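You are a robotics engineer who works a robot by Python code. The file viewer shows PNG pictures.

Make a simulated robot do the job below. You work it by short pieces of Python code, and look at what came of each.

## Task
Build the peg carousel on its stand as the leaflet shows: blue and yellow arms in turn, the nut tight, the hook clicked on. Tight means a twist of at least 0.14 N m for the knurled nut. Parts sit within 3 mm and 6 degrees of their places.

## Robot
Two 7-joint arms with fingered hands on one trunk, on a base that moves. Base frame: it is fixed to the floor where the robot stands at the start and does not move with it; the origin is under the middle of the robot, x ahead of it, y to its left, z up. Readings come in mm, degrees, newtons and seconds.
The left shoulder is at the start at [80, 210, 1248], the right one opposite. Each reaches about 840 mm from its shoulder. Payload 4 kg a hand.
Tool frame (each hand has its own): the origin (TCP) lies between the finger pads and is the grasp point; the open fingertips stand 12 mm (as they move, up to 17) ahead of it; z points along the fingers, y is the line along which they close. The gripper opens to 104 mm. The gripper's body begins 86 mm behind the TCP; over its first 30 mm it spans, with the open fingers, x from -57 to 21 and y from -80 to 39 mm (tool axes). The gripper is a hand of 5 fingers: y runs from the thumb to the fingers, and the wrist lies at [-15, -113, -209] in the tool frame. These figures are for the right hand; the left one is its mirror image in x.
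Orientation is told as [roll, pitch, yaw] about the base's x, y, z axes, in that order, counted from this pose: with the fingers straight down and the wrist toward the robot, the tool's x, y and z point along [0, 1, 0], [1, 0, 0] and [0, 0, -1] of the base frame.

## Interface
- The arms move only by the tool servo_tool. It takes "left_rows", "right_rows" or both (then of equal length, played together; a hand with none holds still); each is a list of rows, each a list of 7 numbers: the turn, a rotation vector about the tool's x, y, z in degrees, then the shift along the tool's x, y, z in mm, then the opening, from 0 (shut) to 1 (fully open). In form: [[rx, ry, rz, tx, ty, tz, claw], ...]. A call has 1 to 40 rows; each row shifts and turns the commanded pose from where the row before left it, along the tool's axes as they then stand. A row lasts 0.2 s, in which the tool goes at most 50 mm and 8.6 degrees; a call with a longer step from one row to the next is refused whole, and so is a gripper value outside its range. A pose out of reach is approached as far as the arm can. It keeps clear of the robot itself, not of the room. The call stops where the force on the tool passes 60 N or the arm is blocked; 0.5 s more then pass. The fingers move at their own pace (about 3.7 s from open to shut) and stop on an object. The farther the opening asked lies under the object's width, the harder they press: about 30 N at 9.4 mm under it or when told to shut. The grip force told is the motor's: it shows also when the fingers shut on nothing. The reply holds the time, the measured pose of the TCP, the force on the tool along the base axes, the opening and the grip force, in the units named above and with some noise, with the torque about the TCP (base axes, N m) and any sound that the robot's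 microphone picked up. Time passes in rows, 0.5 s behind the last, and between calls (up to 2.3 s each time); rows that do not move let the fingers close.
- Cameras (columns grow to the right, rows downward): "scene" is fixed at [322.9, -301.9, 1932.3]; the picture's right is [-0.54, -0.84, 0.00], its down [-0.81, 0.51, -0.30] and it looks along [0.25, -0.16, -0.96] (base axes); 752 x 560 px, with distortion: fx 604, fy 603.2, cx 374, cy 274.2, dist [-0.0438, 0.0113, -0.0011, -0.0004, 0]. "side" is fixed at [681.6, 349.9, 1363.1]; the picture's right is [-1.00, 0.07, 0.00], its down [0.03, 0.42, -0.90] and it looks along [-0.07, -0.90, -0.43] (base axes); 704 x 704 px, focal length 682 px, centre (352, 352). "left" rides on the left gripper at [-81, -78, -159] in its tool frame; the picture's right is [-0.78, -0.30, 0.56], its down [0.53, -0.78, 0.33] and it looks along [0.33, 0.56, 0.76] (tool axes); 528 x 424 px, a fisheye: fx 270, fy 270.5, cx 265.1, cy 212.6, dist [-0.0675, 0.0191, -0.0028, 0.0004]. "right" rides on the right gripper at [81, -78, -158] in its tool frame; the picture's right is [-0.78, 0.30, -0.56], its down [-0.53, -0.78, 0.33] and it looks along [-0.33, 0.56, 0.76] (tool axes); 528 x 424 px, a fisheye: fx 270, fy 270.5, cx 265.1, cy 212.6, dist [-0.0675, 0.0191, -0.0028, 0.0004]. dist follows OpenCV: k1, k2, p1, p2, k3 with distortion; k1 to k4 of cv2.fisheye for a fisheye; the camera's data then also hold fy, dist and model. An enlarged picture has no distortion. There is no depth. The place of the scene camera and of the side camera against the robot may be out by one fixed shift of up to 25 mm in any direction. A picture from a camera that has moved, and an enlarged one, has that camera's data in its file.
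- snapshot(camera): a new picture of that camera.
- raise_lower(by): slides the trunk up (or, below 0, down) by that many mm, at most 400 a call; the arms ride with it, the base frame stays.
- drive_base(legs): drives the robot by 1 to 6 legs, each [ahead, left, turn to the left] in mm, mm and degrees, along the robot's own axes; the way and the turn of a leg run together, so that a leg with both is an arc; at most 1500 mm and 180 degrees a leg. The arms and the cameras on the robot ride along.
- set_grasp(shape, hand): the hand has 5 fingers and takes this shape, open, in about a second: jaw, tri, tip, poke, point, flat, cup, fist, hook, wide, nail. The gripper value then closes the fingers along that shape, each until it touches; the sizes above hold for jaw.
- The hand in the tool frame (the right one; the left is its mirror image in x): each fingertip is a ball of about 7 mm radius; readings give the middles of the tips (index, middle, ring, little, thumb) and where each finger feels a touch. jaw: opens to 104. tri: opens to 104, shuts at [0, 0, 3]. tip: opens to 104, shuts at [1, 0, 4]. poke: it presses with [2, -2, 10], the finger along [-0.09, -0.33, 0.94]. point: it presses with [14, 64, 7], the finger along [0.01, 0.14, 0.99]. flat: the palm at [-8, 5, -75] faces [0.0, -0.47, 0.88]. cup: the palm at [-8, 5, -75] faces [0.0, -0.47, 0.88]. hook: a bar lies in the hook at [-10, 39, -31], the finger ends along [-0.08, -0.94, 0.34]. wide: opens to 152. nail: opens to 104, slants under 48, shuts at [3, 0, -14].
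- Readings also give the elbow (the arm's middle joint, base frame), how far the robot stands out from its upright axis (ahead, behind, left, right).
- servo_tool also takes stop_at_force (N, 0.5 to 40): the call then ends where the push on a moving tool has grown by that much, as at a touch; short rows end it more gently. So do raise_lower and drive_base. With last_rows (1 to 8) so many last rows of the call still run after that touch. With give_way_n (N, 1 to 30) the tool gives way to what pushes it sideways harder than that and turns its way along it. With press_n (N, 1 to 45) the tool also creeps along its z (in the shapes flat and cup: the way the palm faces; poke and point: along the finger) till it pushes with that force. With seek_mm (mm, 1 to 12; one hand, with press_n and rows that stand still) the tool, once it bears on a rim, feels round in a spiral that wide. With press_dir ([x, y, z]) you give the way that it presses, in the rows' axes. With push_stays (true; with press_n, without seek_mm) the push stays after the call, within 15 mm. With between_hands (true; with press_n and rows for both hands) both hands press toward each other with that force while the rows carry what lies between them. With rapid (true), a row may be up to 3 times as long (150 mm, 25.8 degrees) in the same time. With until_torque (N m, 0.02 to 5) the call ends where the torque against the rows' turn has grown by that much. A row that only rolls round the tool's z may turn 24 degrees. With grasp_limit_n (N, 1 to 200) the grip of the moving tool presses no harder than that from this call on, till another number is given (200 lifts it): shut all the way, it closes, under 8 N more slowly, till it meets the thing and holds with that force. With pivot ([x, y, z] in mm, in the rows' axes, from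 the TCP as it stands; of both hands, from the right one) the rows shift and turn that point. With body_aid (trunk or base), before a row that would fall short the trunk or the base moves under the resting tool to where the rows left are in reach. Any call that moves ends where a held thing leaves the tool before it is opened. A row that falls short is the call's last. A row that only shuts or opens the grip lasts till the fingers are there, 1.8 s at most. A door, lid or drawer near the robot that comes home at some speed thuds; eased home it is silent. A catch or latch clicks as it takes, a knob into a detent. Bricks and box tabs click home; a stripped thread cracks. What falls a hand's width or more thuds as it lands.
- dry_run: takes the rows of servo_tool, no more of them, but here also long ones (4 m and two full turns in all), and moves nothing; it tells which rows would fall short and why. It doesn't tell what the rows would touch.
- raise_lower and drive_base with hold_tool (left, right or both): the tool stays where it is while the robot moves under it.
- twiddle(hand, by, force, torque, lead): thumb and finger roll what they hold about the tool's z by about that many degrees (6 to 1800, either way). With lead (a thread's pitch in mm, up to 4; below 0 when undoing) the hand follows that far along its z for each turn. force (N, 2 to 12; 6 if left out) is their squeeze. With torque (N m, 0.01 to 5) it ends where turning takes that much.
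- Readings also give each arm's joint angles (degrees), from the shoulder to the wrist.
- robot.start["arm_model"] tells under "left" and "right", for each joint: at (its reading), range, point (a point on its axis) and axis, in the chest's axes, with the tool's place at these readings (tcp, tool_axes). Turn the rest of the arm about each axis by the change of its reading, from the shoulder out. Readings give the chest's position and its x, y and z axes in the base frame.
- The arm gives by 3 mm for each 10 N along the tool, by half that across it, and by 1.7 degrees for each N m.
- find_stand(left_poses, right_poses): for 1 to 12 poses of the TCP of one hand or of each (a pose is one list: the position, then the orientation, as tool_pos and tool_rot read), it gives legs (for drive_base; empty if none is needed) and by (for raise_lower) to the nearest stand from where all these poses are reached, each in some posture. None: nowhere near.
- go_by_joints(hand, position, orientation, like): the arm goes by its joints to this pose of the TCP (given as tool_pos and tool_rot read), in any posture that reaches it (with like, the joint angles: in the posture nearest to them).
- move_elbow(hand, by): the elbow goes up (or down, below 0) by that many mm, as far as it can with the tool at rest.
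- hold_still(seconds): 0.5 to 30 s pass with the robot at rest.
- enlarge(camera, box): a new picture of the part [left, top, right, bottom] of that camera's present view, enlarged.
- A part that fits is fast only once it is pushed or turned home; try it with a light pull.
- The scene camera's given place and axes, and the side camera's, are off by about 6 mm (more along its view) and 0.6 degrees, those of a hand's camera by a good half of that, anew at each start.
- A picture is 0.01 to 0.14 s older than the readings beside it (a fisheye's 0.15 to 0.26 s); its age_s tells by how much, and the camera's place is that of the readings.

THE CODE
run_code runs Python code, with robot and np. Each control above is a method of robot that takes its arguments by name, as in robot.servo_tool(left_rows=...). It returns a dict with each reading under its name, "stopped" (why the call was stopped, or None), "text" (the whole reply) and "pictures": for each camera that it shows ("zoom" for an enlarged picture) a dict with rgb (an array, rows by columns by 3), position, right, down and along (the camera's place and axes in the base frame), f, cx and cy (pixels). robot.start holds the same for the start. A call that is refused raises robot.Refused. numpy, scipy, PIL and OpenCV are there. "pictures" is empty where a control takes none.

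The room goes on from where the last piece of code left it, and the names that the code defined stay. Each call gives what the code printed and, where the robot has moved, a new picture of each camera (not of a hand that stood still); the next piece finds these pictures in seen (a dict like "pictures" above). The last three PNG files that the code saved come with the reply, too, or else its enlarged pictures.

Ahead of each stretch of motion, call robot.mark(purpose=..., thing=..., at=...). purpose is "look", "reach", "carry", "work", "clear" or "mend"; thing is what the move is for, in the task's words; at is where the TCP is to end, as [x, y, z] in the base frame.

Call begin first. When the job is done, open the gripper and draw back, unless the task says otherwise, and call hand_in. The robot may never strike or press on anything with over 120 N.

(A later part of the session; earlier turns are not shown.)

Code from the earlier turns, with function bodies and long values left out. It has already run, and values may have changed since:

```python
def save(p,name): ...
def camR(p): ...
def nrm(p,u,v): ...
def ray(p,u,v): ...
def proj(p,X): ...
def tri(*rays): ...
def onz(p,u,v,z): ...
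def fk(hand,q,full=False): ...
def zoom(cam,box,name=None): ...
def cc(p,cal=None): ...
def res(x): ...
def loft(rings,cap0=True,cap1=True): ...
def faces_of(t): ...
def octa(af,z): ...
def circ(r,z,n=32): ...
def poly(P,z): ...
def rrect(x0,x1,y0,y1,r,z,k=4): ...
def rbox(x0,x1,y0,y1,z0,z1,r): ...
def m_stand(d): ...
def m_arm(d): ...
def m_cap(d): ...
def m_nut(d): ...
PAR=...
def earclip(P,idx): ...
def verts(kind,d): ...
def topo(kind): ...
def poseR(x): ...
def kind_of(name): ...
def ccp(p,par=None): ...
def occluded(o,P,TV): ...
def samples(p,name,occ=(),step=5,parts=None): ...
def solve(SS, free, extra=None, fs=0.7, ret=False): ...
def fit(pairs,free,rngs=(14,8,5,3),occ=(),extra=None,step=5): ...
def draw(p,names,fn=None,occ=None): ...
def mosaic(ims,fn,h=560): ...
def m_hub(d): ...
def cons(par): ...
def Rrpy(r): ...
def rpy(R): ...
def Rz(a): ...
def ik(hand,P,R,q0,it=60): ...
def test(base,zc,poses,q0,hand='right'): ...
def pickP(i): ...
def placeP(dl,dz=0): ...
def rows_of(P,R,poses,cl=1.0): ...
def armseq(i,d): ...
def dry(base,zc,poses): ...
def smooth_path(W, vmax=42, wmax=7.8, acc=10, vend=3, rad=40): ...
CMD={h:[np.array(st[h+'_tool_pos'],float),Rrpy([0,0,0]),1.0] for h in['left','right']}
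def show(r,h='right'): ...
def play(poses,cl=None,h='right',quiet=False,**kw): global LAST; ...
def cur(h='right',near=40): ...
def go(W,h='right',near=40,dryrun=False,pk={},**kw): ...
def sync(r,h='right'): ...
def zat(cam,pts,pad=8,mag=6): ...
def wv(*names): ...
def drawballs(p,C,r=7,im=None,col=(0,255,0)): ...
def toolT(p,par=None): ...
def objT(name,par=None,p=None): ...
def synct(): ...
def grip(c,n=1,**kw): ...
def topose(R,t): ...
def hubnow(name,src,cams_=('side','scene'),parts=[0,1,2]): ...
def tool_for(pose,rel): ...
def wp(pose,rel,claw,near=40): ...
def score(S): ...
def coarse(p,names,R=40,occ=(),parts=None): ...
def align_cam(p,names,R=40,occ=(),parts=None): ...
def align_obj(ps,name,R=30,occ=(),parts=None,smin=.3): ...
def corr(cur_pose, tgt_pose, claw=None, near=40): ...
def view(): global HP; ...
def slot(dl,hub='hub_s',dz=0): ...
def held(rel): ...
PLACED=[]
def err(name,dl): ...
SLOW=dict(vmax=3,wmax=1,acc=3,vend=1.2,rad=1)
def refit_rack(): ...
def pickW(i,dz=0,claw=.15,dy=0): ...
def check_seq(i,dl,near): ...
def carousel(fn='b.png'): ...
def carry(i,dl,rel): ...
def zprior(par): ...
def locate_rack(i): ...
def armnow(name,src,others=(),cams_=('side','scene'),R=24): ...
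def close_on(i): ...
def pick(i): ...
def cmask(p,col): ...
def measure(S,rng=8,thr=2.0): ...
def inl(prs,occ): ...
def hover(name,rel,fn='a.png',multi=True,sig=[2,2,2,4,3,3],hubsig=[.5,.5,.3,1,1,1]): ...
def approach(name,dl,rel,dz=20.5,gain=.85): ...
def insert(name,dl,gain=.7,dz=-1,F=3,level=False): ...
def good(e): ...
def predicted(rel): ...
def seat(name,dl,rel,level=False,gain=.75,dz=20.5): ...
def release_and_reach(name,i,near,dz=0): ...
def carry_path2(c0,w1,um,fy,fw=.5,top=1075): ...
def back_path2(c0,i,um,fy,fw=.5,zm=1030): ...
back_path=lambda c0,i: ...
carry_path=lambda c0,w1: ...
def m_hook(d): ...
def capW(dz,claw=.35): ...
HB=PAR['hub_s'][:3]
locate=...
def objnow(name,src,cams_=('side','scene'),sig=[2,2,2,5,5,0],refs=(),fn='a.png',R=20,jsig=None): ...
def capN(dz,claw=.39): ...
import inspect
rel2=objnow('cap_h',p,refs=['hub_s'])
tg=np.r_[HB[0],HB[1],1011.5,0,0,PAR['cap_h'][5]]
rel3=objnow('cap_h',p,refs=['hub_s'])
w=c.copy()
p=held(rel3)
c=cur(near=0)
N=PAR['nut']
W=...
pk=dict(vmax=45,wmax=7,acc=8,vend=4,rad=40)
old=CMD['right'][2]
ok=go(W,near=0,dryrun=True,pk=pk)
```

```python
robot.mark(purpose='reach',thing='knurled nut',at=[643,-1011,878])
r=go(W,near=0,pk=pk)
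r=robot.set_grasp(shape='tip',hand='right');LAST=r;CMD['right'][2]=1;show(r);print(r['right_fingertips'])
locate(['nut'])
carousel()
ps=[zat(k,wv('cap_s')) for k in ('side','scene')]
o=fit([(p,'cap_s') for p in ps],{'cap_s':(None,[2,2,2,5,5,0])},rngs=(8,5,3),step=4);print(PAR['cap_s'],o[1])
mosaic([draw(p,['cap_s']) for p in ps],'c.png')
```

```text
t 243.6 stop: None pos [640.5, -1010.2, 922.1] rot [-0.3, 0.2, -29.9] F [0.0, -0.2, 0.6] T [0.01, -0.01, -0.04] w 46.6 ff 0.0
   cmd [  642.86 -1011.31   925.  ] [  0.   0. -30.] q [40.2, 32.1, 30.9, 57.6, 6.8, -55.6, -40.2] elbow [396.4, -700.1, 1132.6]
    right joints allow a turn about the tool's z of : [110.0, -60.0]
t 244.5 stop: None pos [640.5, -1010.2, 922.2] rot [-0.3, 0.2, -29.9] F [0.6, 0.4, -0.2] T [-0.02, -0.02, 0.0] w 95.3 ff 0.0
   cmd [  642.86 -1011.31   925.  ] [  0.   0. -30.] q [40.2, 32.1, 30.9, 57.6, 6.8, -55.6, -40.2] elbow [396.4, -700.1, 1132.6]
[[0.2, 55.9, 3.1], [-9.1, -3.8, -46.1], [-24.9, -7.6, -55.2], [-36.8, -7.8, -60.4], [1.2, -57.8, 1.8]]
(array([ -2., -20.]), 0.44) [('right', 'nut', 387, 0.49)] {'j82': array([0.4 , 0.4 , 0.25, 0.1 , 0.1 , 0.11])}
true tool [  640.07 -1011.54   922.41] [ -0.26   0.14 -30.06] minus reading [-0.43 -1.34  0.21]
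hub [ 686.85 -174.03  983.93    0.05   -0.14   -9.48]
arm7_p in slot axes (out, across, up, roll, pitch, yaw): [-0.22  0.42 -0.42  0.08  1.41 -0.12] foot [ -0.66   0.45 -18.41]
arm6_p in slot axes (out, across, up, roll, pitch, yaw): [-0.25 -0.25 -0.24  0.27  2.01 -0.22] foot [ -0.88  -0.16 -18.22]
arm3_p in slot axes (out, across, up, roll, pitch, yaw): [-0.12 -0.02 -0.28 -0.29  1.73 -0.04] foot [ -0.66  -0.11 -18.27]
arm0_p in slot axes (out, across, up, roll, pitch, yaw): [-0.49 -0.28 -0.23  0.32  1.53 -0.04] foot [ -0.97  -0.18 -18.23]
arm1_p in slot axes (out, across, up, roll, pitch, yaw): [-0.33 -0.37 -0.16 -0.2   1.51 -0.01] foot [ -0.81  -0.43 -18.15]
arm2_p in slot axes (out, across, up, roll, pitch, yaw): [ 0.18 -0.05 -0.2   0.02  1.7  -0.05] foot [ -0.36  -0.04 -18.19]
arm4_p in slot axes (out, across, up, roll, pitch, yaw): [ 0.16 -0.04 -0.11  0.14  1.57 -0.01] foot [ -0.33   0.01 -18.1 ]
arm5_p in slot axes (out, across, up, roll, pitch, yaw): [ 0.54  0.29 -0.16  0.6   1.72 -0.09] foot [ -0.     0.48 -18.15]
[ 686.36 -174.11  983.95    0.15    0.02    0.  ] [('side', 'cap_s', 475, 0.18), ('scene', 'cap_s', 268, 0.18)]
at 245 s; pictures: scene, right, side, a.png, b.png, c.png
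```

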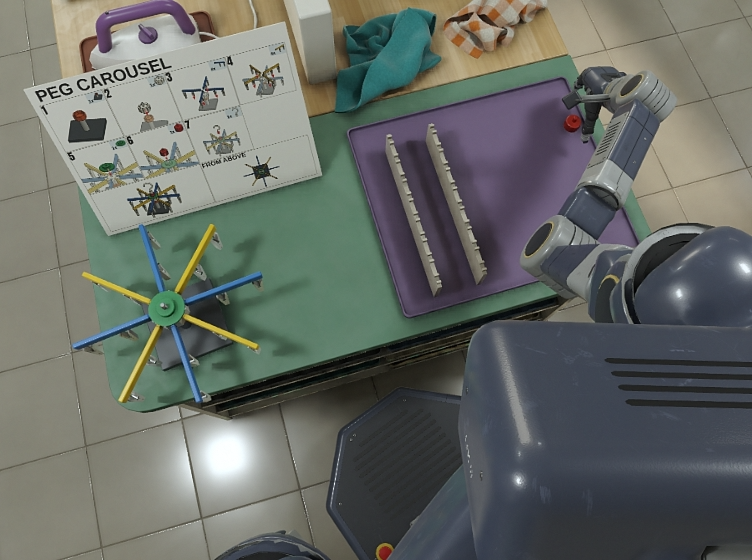

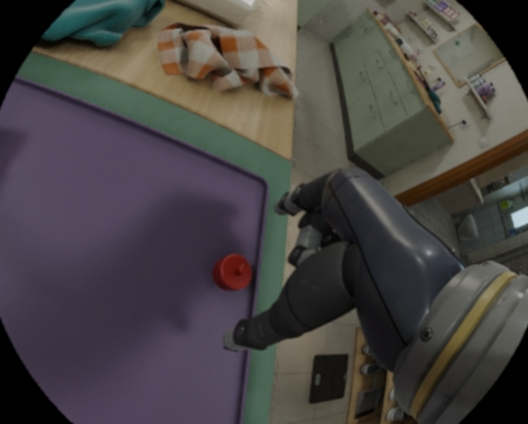

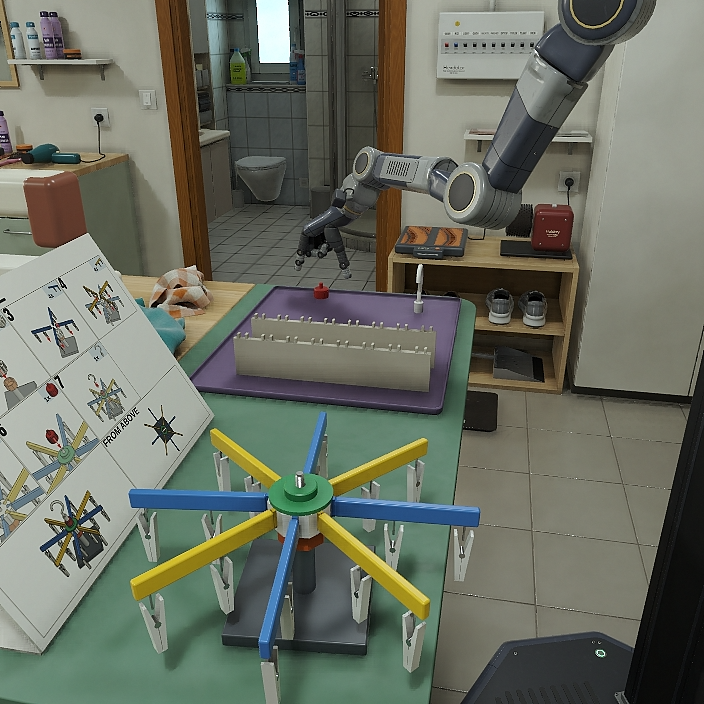

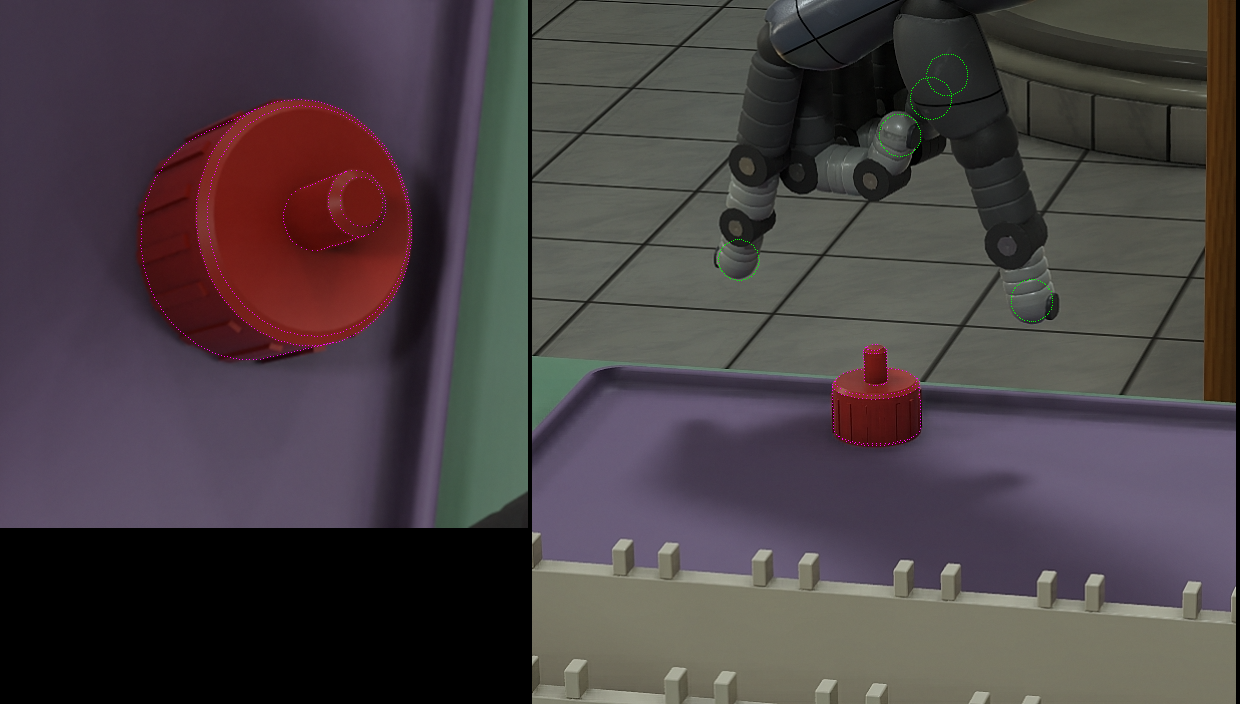

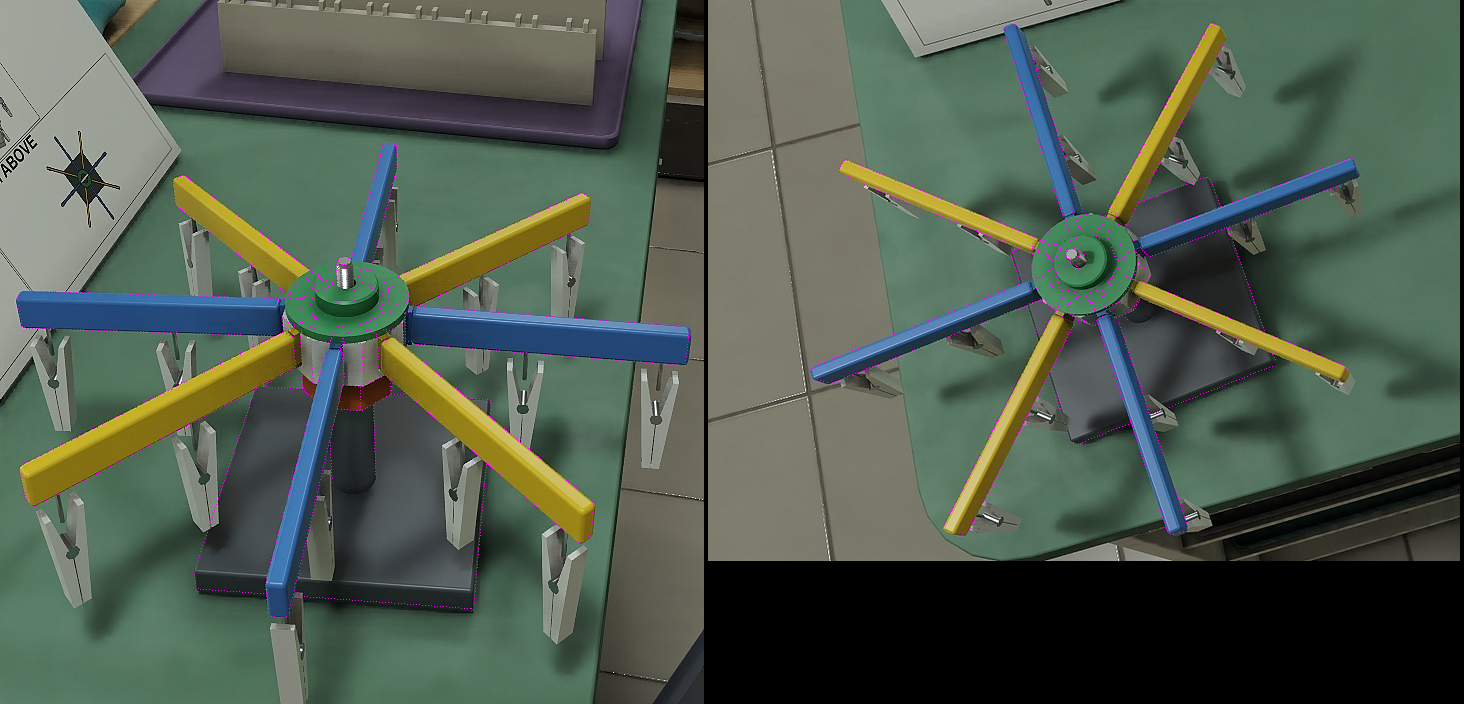

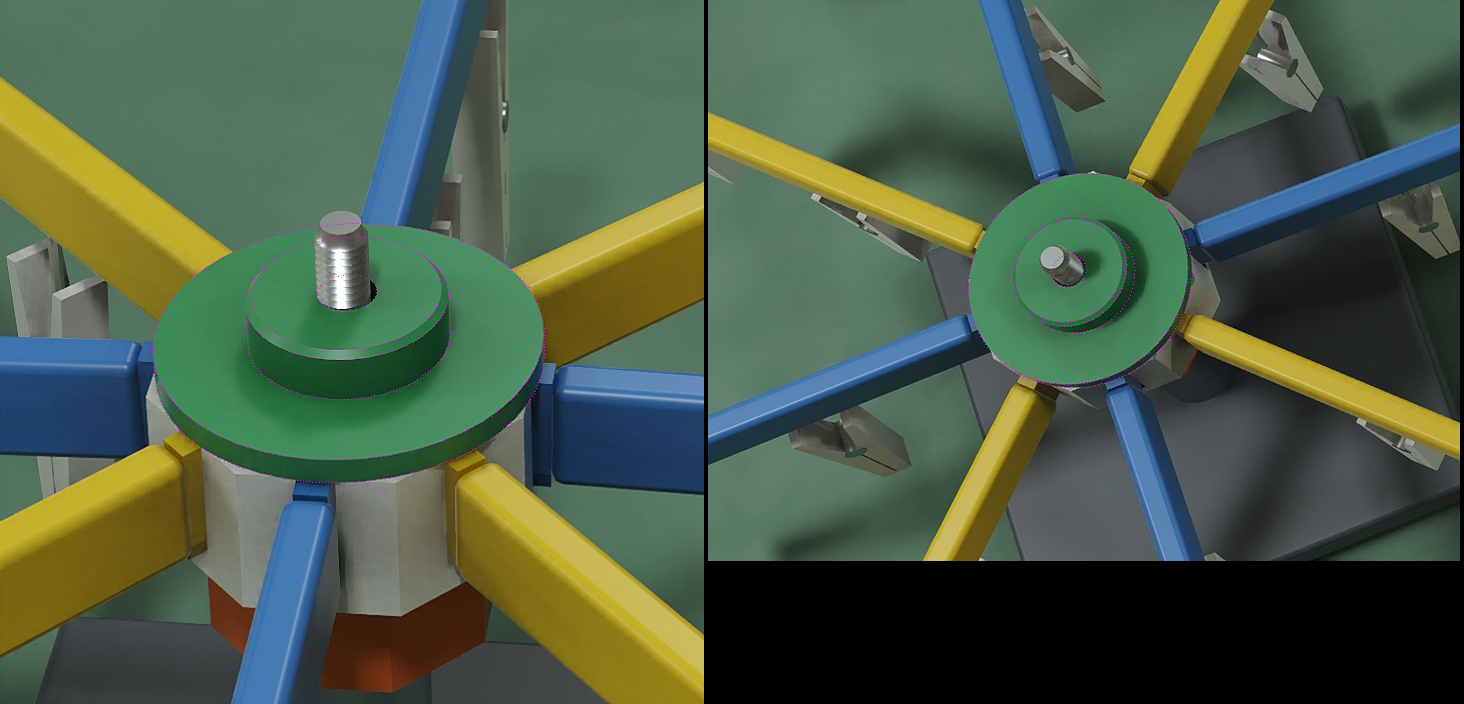

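```python
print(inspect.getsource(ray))
for px in [(262,200),(256,272),(245,400)]:
    o_,d_=ray(HP,px) if True else None
    print(o_+d_*(870-o_[2])/d_[2])
```

```text
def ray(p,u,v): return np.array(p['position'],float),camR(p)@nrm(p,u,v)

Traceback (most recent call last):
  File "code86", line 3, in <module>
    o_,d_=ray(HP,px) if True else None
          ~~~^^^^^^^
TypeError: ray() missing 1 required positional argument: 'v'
at 245 s; pictures: none, as the robot has not moved
```

```python
for px in [(263,200),(256,272),(244,400)]:
    o_,d_=ray(ccp(HP),*px)
    print(o_+d_*(868-o_[2])/d_[2])
print(HP['rgb'].shape,HP['f'])
```

```text
[  718.99 -1059.28   868.  ]
[  643.72 -1039.65   868.  ]
[  521.82 -1007.81   868.  ]
(424, 528, 3) 270.0
at 245 s; pictures: none, as the robot has not moved
```

```python
N=PAR['nut'];R=Rrpy([0,0,-25]);P=np.r_[N[:2],880.6]-R@np.r_[0.7,0,0]
c=cur(near=0);n=11;s=np.arange(1,n+1)/n;e=3*s**2-2*s**3
X=c[None,:6]+e[:,None]*(np.r_[P,0,0,-25]-c[:6])
r=play([(x[:3],Rrpy(x[3:])) for x in X],np.linspace(0.85,0.41,n))
print(r['right_fingertips'])
locate(['nut'])
R_,t_=toolT(HP);print('nut in tool',R_.T@(N[:3]-t_))
```

```text
t 247.3 stop: None pos [644.0, -1010.4, 880.6] rot [0.1, 0.2, -24.7] F [-0.8, 0.2, -0.5] T [0.0, -0.01, -0.01] w 41.8 ff 0.2
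   cmd [  642.56 -1011.95   880.6 ] [  0.   0. -25.] q [44.1, 34.2, 30.3, 46.0, 11.8, -50.0, -50.8] elbow [399.0, -712.3, 1138.5]
    right joints allow a turn about the tool's z of : [100.0, -40.0]
[[0.5, 26.7, 4.0], [-9.1, -3.8, -46.1], [-24.9, -7.6, -55.2], [-36.0, -7.7, -62.2], [-0.3, -30.2, 3.0]]
(array([  4., -30.]), 0.4) [('right', 'nut', 419, 0.74)] {'j83': array([0.29, 0.31, 0.18, 0.09, 0.09, 0.11])}
true tool [  642.7  -1011.11   880.97] [  0.14   0.28 -24.88] minus reading [-1.3  -0.71  0.37]
nut in tool [-0.16  0.31 16.09]
at 247 s; pictures: scene, right, side, a.png
```

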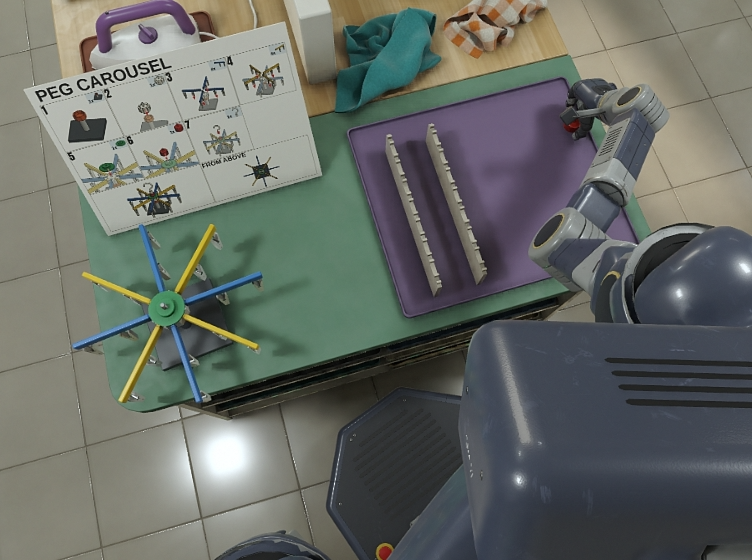

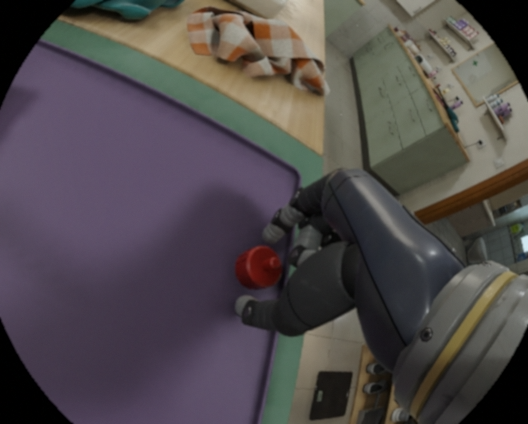

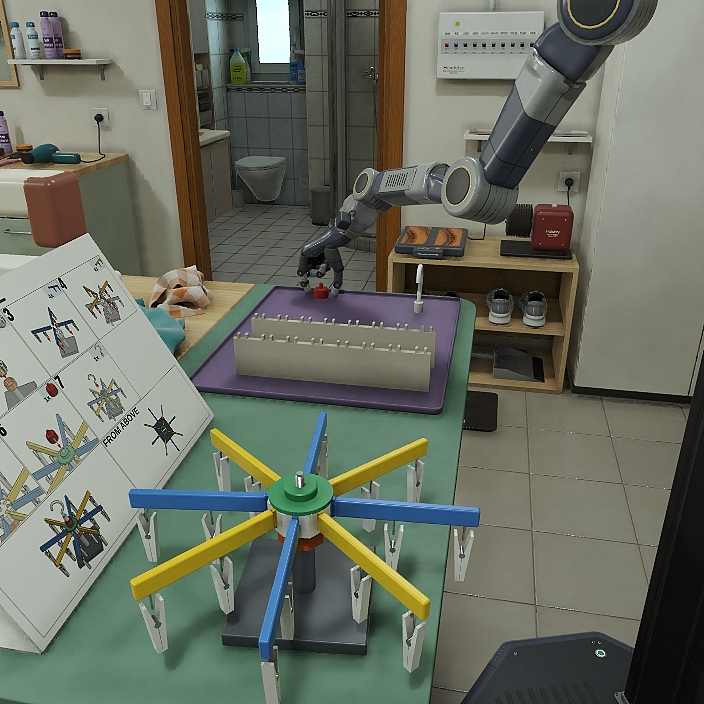

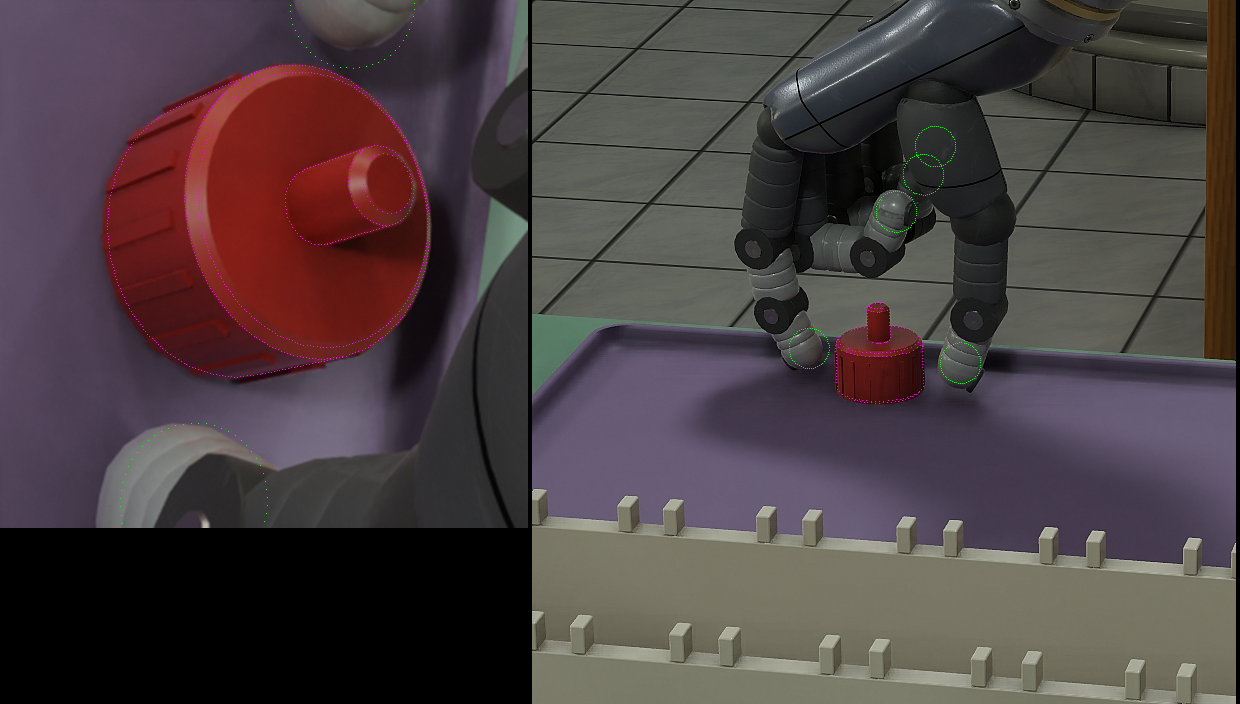

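```python
r=grip(0.0,1,grasp_limit_n=7);print(r['right_fingertips'])
reln=objnow('nut_g',PAR['nut'],cams_=('side',))
```

```text
t 248.8 stop: None pos [643.9, -1010.1, 880.4] rot [0.1, 0.2, -24.7] F [-0.5, 0.0, 0.0] T [0.01, 0.01, 0.05] w 22.4 ff 7.2
   cmd [  642.7  -1011.11   880.97] [  0.14   0.28 -24.88] q [44.0, 34.1, 30.3, 46.0, 11.8, -50.0, -50.8] elbow [399.0, -712.3, 1138.5]
    right_mean force : [-0.15, -0.14, 0.25]
    right_touch : [[0.4, 12.4, 4.1], None, None, None, [-1.1, -16.1, 1.9]]
    right joints allow a turn about the tool's z of : [100.0, -40.0]
[[-0.3, 18.5, 3.7], [-9.1, -4.4, -53.0], [-24.6, -7.3, -61.3], [-35.9, -8.0, -67.1], [0.0, -20.8, 3.5]]
[('side', [2.0, 2.0], 0.42), (array([ 14., -22.]), 0.41)] [('side', 'nut_g', 112, 0.91), ('right', 'nut_g', 430, 0.79)] 
 pose [  641.89 -1008.89   865.12     2.05    -0.09     0.  ] sd [0.12 1.14 0.42 0.15 0.16 0.  ] 
 in hand [ 0.64 -2.58 12.95] axis [-1.67  0.5 ]
true tool [  644.   -1010.64   878.06] [  0.23   0.28 -24.88] minus reading [ 0.1  -0.54 -2.34]
at 249 s; pictures: scene, right, side, a.png
```

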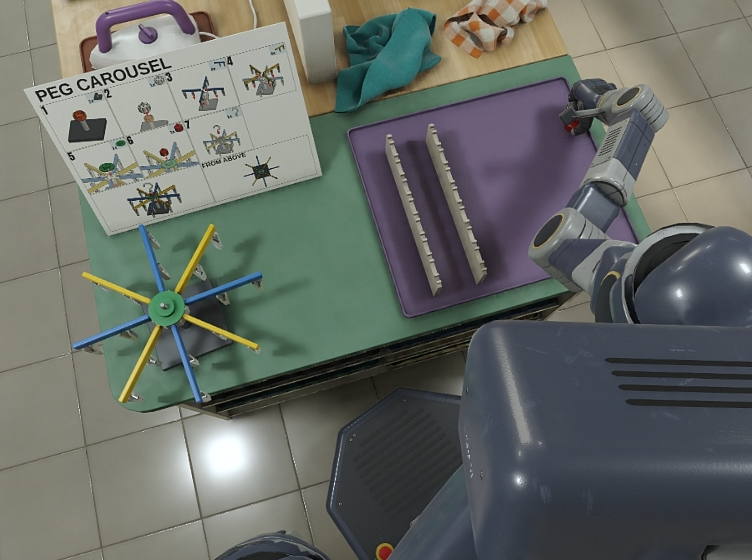

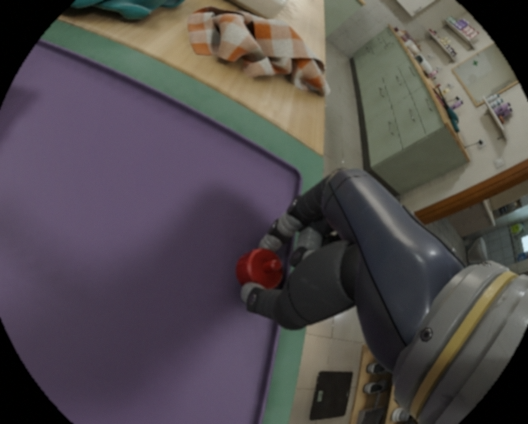

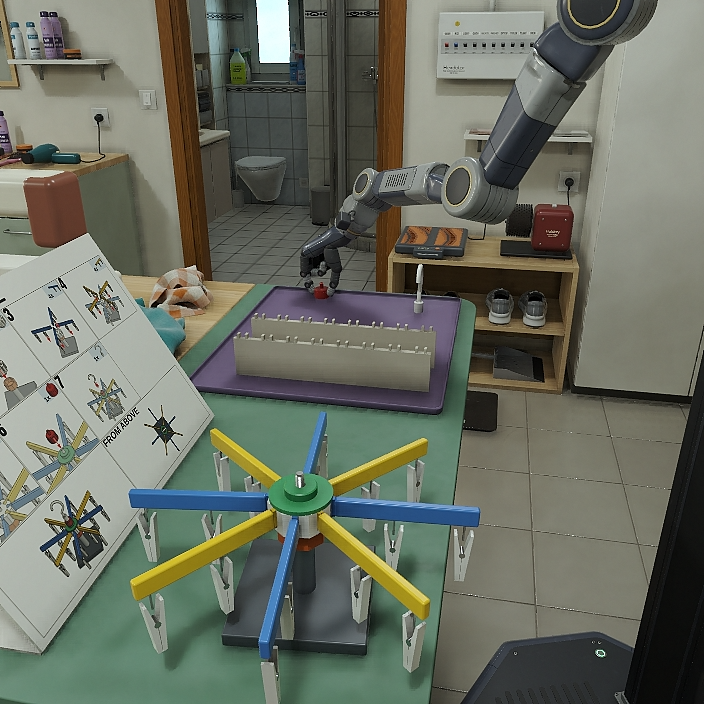

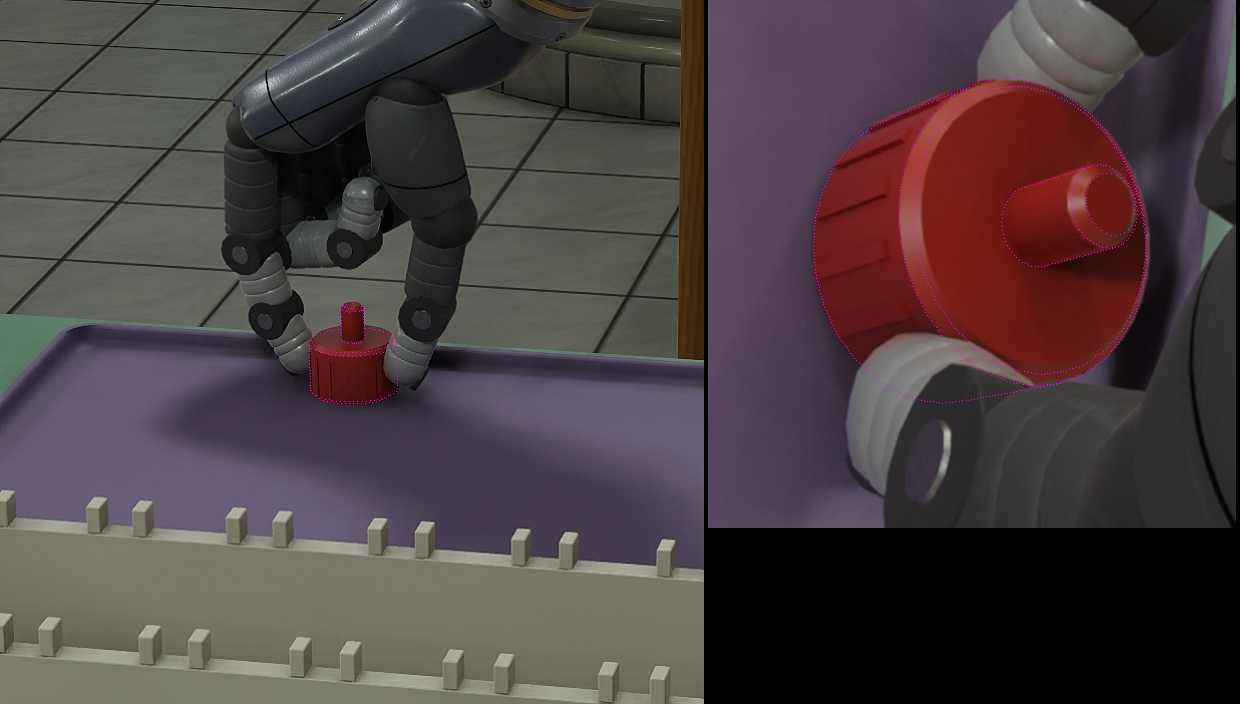

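```python
CMD['right'][0]=np.array([643.2,-1010.9,880.7])
robot.mark(purpose='carry',thing='knurled nut',at=[688,-173,1022])
c=cur(near=0);w=c.copy();w[2]+=18
r=go([w],near=0,pk=dict(vmax=7,wmax=1,acc=3,vend=2,rad=1));print(r['right_fingertips'])
p=PAR['nut'].copy();p[2]+=18;p[0]-=1;p[1]+=0.5
reln=objnow('nut_g',p,cams_=('side','scene'))
```

```text
t 250.1 stop: None pos [642.9, -1011.0, 897.8] rot [0.1, 0.2, -24.7] F [0.1, 0.1, -0.7] T [0.0, -0.01, 0.01] w 21.9 ff 6.8
   cmd [  643.2 -1010.9   898.7] [  0.23   0.28 -24.88] q [43.3, 33.7, 30.1, 50.2, 11.1, -53.4, -49.0] elbow [398.6, -709.3, 1137.8]
    right_touch : [[1.4, 12.7, 4.2], None, None, None, [-1.3, -16.5, 2.4]]
    right joints allow a turn about the tool's z of : [100.0, -40.0]
[[-0.3, 18.5, 3.7], [-9.7, -2.9, -58.7], [-24.6, -4.2, -66.4], [-36.8, -5.5, -71.1], [0.0, -20.8, 3.5]]
[('side', [0.0, 2.0], 0.4), ('scene', [-12.0, -4.0], 0.19), (array([ 22., -22.]), 0.39)] [('side', 'nut_g', 111, 1.12), ('scene', 'nut_g', 52, 0.68), ('right', 'nut_g', 419, 0.83)] 
 pose [  641.32 -1010.76   882.36     1.96     0.92     0.  ] sd [0.11 0.2  0.15 0.15 0.16 0.  ] 
 in hand [ 0.54 -2.15 13.35] axis [-1.2  1.4]
true tool [  643.08 -1012.21   895.7 ] [  0.2    0.26 -24.82] minus reading [ 0.18 -1.21 -2.1 ]
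at 250 s; pictures: scene, right, side, a.png
```

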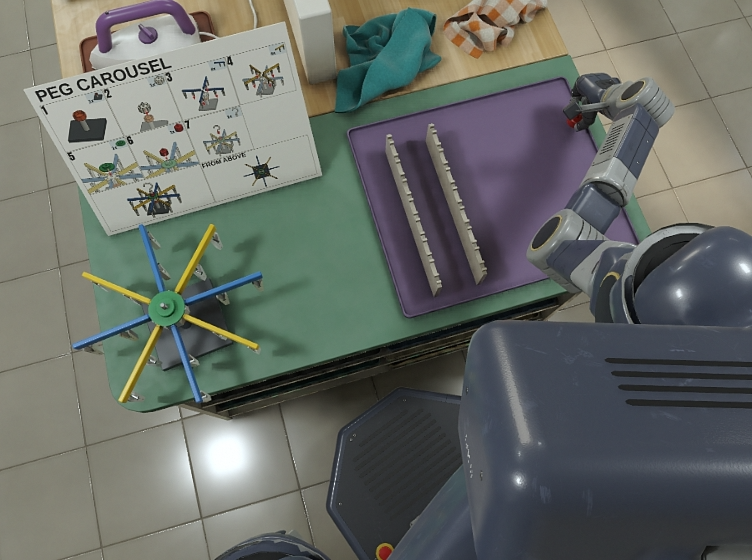

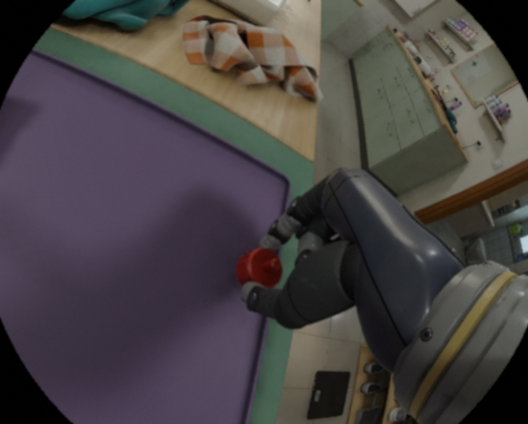

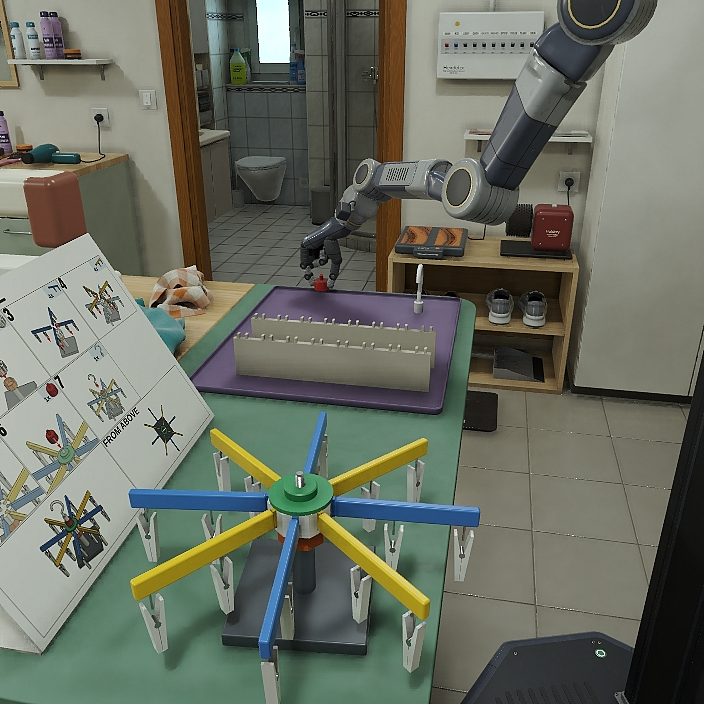

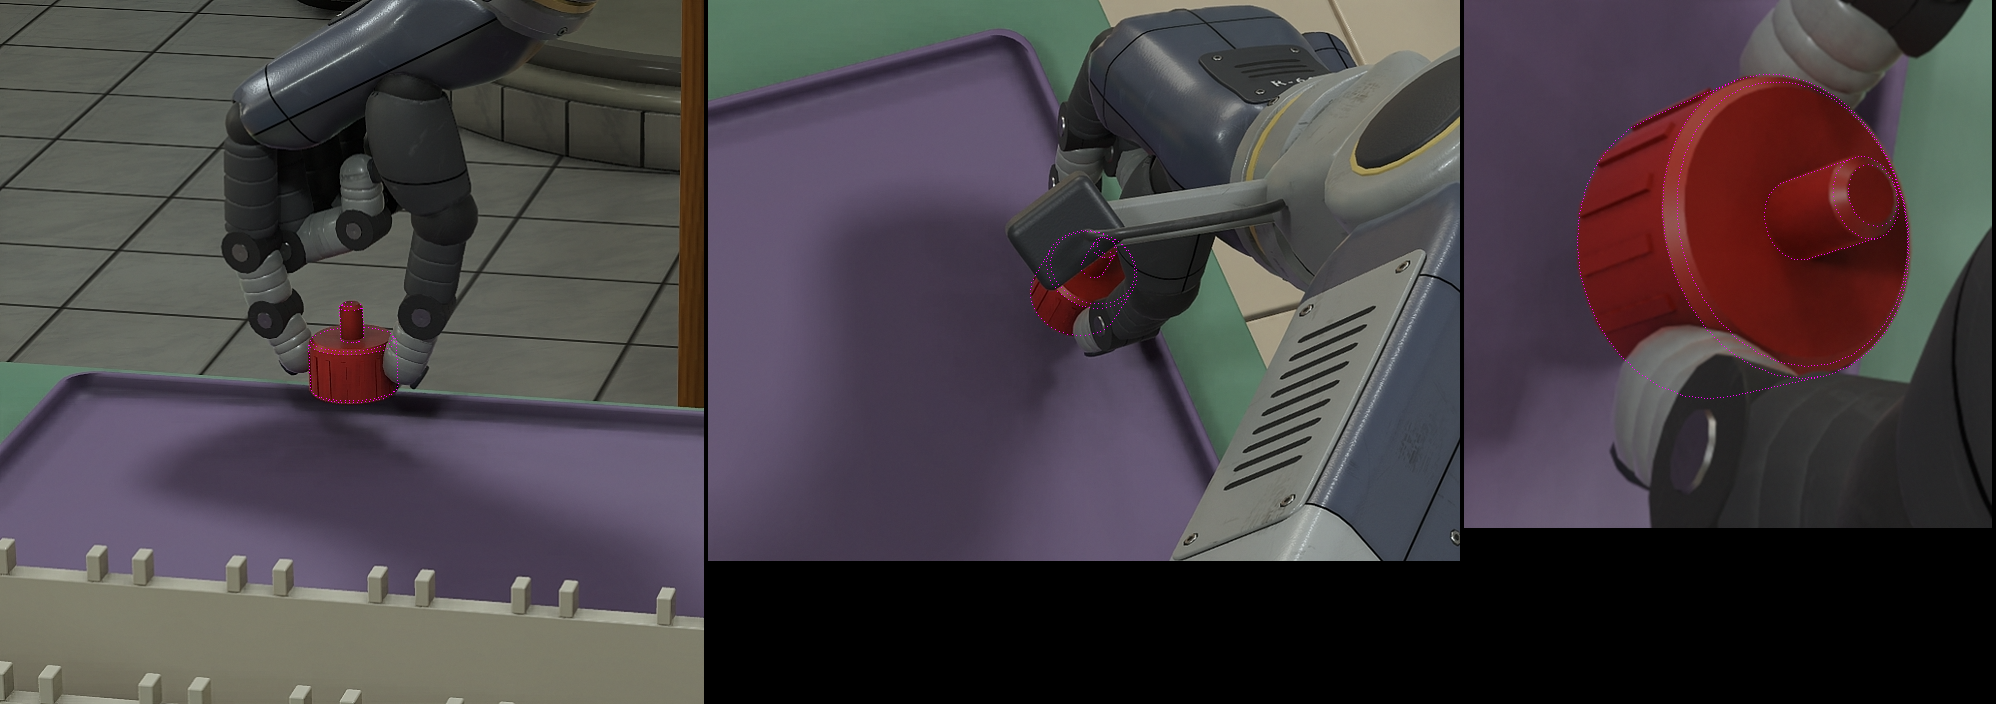

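```python
CMD['right'][0]=np.array(LAST['right_tool_pos'])+[0.3,-1.1,0]
reln=(reln[0],np.array([0.0,-1.5,15.5]))
c=cur(near=0);Rt=Rrpy([0,0,30]);Pt=np.r_[HB[:2],1018]-Rt@reln[1]
w=np.r_[Pt,0,0,30,0]
W=[np.r_[c[0],c[1]+3,945,c[3:]],np.r_[660,-920,1035,0,0,-20,0],np.r_[700,-560,1062,0,0,5,0],np.r_[w[0],w[1]-40,1062,w[3:]],w]
pk=dict(vmax=32,wmax=5,acc=5,vend=3,rad=40)
if go(W,near=0,dryrun=True,pk=pk):
    r=go(W,near=0,pk=pk);p=held(reln);print(p)
    reln2=objnow('nut_h',p,refs=['cap_s'])
```

```text
36 rows: every row is in reach
t 258.4 stop: None pos [687.2, -171.7, 1030.7] rot [-0.1, -0.1, 29.8] F [0.3, -1.3, -0.6] T [0.0, 0.03, -0.01] w 23.6 ff 7.0
   cmd [ 688.34 -173.17 1033.5 ] [ 0.  0. 30.] q [-40.7, 45.9, -11.5, 53.8, -7.5, -65.0, 26.3] elbow [421.4, -481.9, 1171.5]
    right_touch : [[1.6, 13.3, 3.5], None, None, None, [-1.6, -14.9, 2.2]]
    right joints allow a turn about the tool's z of : [60.0, -80.0]
[ 687.84 -173.36 1016.4     1.54    0.72   54.62]
[('side', [-10.0, -4.0], 0.4), ('scene', [-14.0, -8.0], 0.15), (array([-4.,  2.]), 0.38)] [('side', 'nut_h', 222, 0.46), ('right', 'nut_h', 393, 0.85), ('right', 'cap_s', 457, 0.26)] 
 pose [ 689.46 -172.79 1018.32    0.35    1.72   54.62] sd [0.06 0.08 0.07 0.15 0.15 0.  ] 
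 in hand [-0.8  -1.51 14.35] axis [0.19 2.1 ]
true tool [ 690.26 -171.34 1032.67] [-0.22 -0.39 29.81] minus reading [3.06 0.36 1.97]
at 258 s; pictures: scene, right, side, a.png
```

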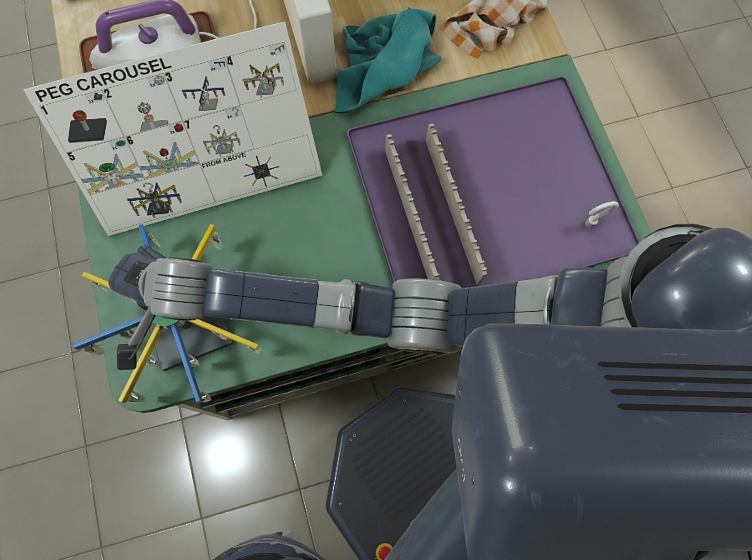

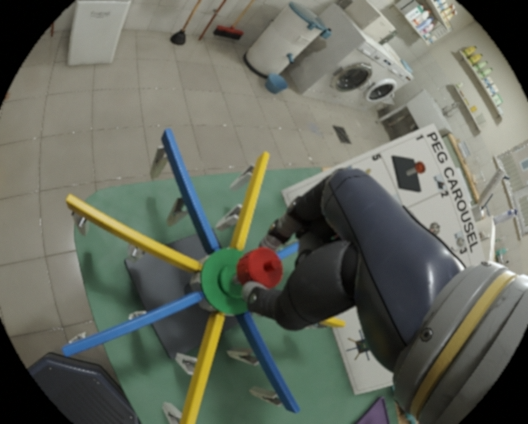

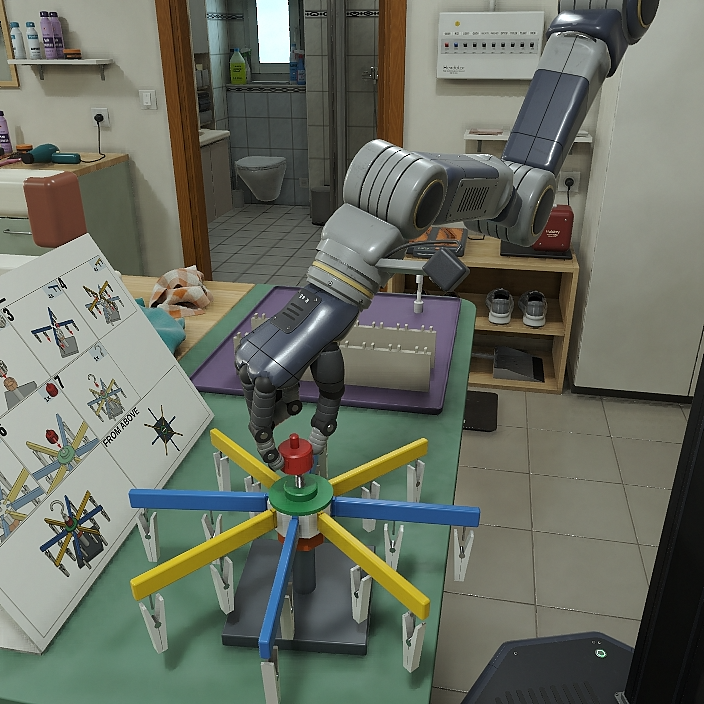

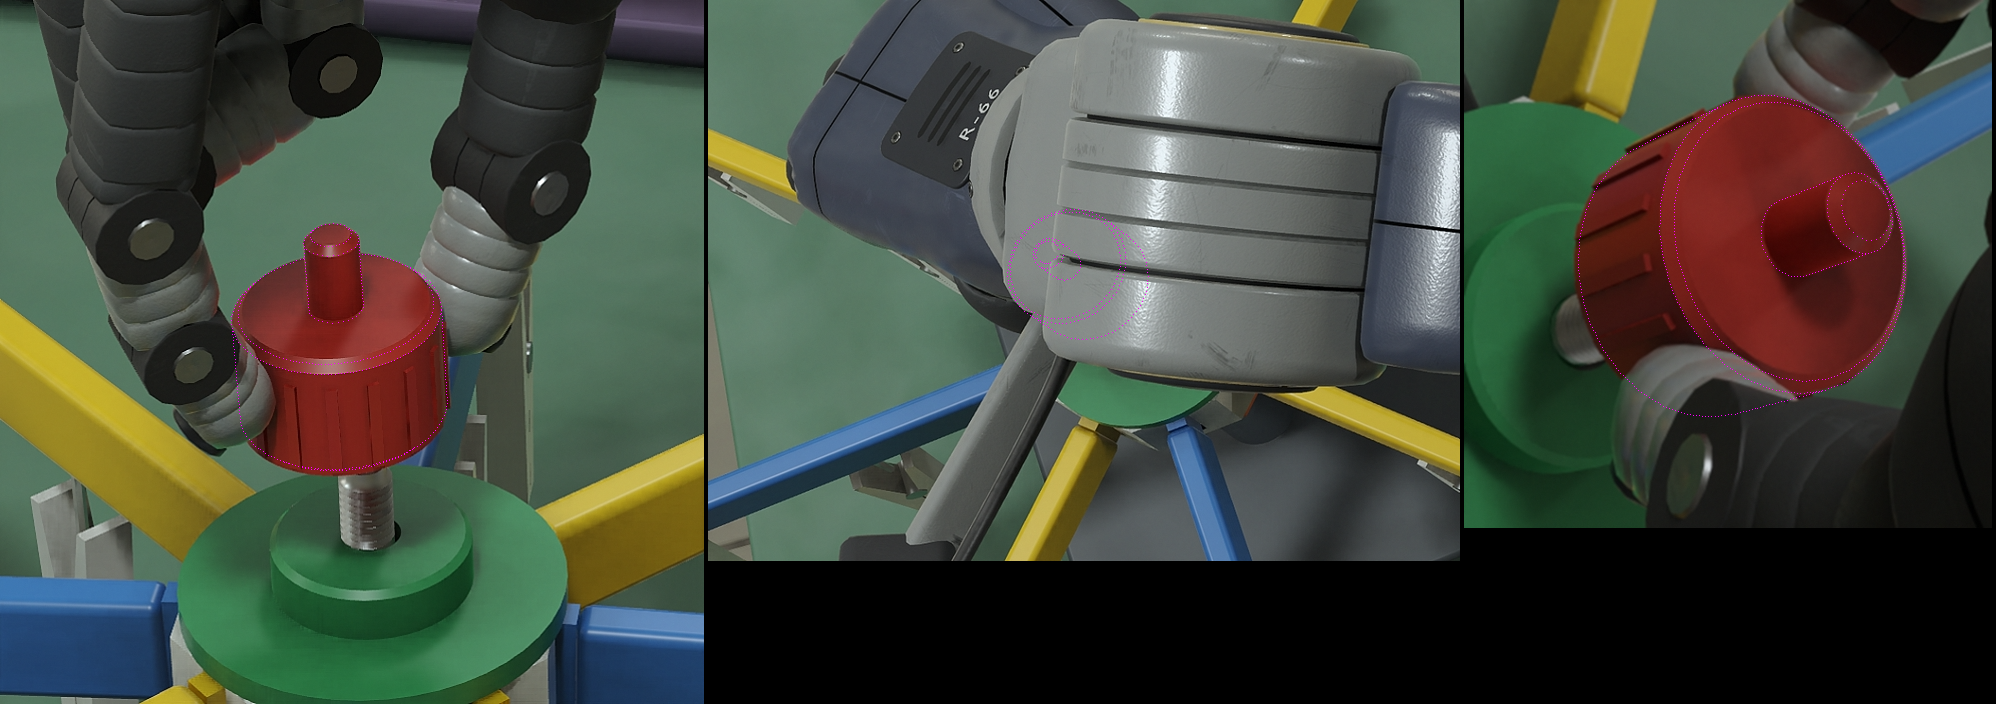

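```python
print(PLACED)
ps=[zat(c,wv('nut_h')) for c in ('side','right')]
pr=[(zat('right',wv(n)),n) for n in ['cap_s']]+[(HP,n) for n in PLACED]
o=fit([(p,'nut_h') for p in ps]+pr,{'nut_h':(None,[2,2,2,5,5,0]),'d_nut':(None,[1,1,1,1]),HP['jit']:HP['jp']},rngs=(5,3,3,2),step=4)
print(o[1]);print(PAR['nut_h'],PAR['d_nut'],o[0]['nut_h']);synct()
R_,t_=toolT(HP);reln2=(R_.T@poseR(PAR['nut_h']),R_.T@(PAR['nut_h'][:3]-t_));print(reln2[1],np.degrees(reln2[0][:2,2]))
mosaic([draw(p,['nut_h']) for p in ps],'a.png')
```

```text
['arm7_p', 'arm6_p', 'arm3_p', 'arm0_p', 'arm1_p', 'arm2_p', 'arm4_p', 'arm5_p']
[('side', 'nut_h', 279, 0.33), ('right', 'nut_h', 367, 0.42), ('right', 'cap_s', 441, 0.24), ('right', 'arm7_p', 59, 0.36), ('right', 'arm6_p', 48, 0.15), ('right', 'arm3_p', 10, 0.32), ('right', 'arm0_p', 80, 0.27), ('right', 'arm1_p', 55, 0.29), ('right', 'arm2_p', 12, 0.43), ('right', 'arm4_p', 58, 0.17), ('right', 'arm5_p', 55, 0.13)]
[ 689.53 -172.92 1017.14   -0.03    1.9    54.62] [14.94 19.52  3.95 12.33] [0.05 0.07 0.07 0.12 0.12 0.  ]
true tool [ 690.32 -171.34 1032.65] [-0.18 -0.32 29.86] minus reading [3.12 0.36 1.95]
[-0.92 -1.55 15.5 ] [0.64 2.03]
at 258 s; pictures: a.png
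```

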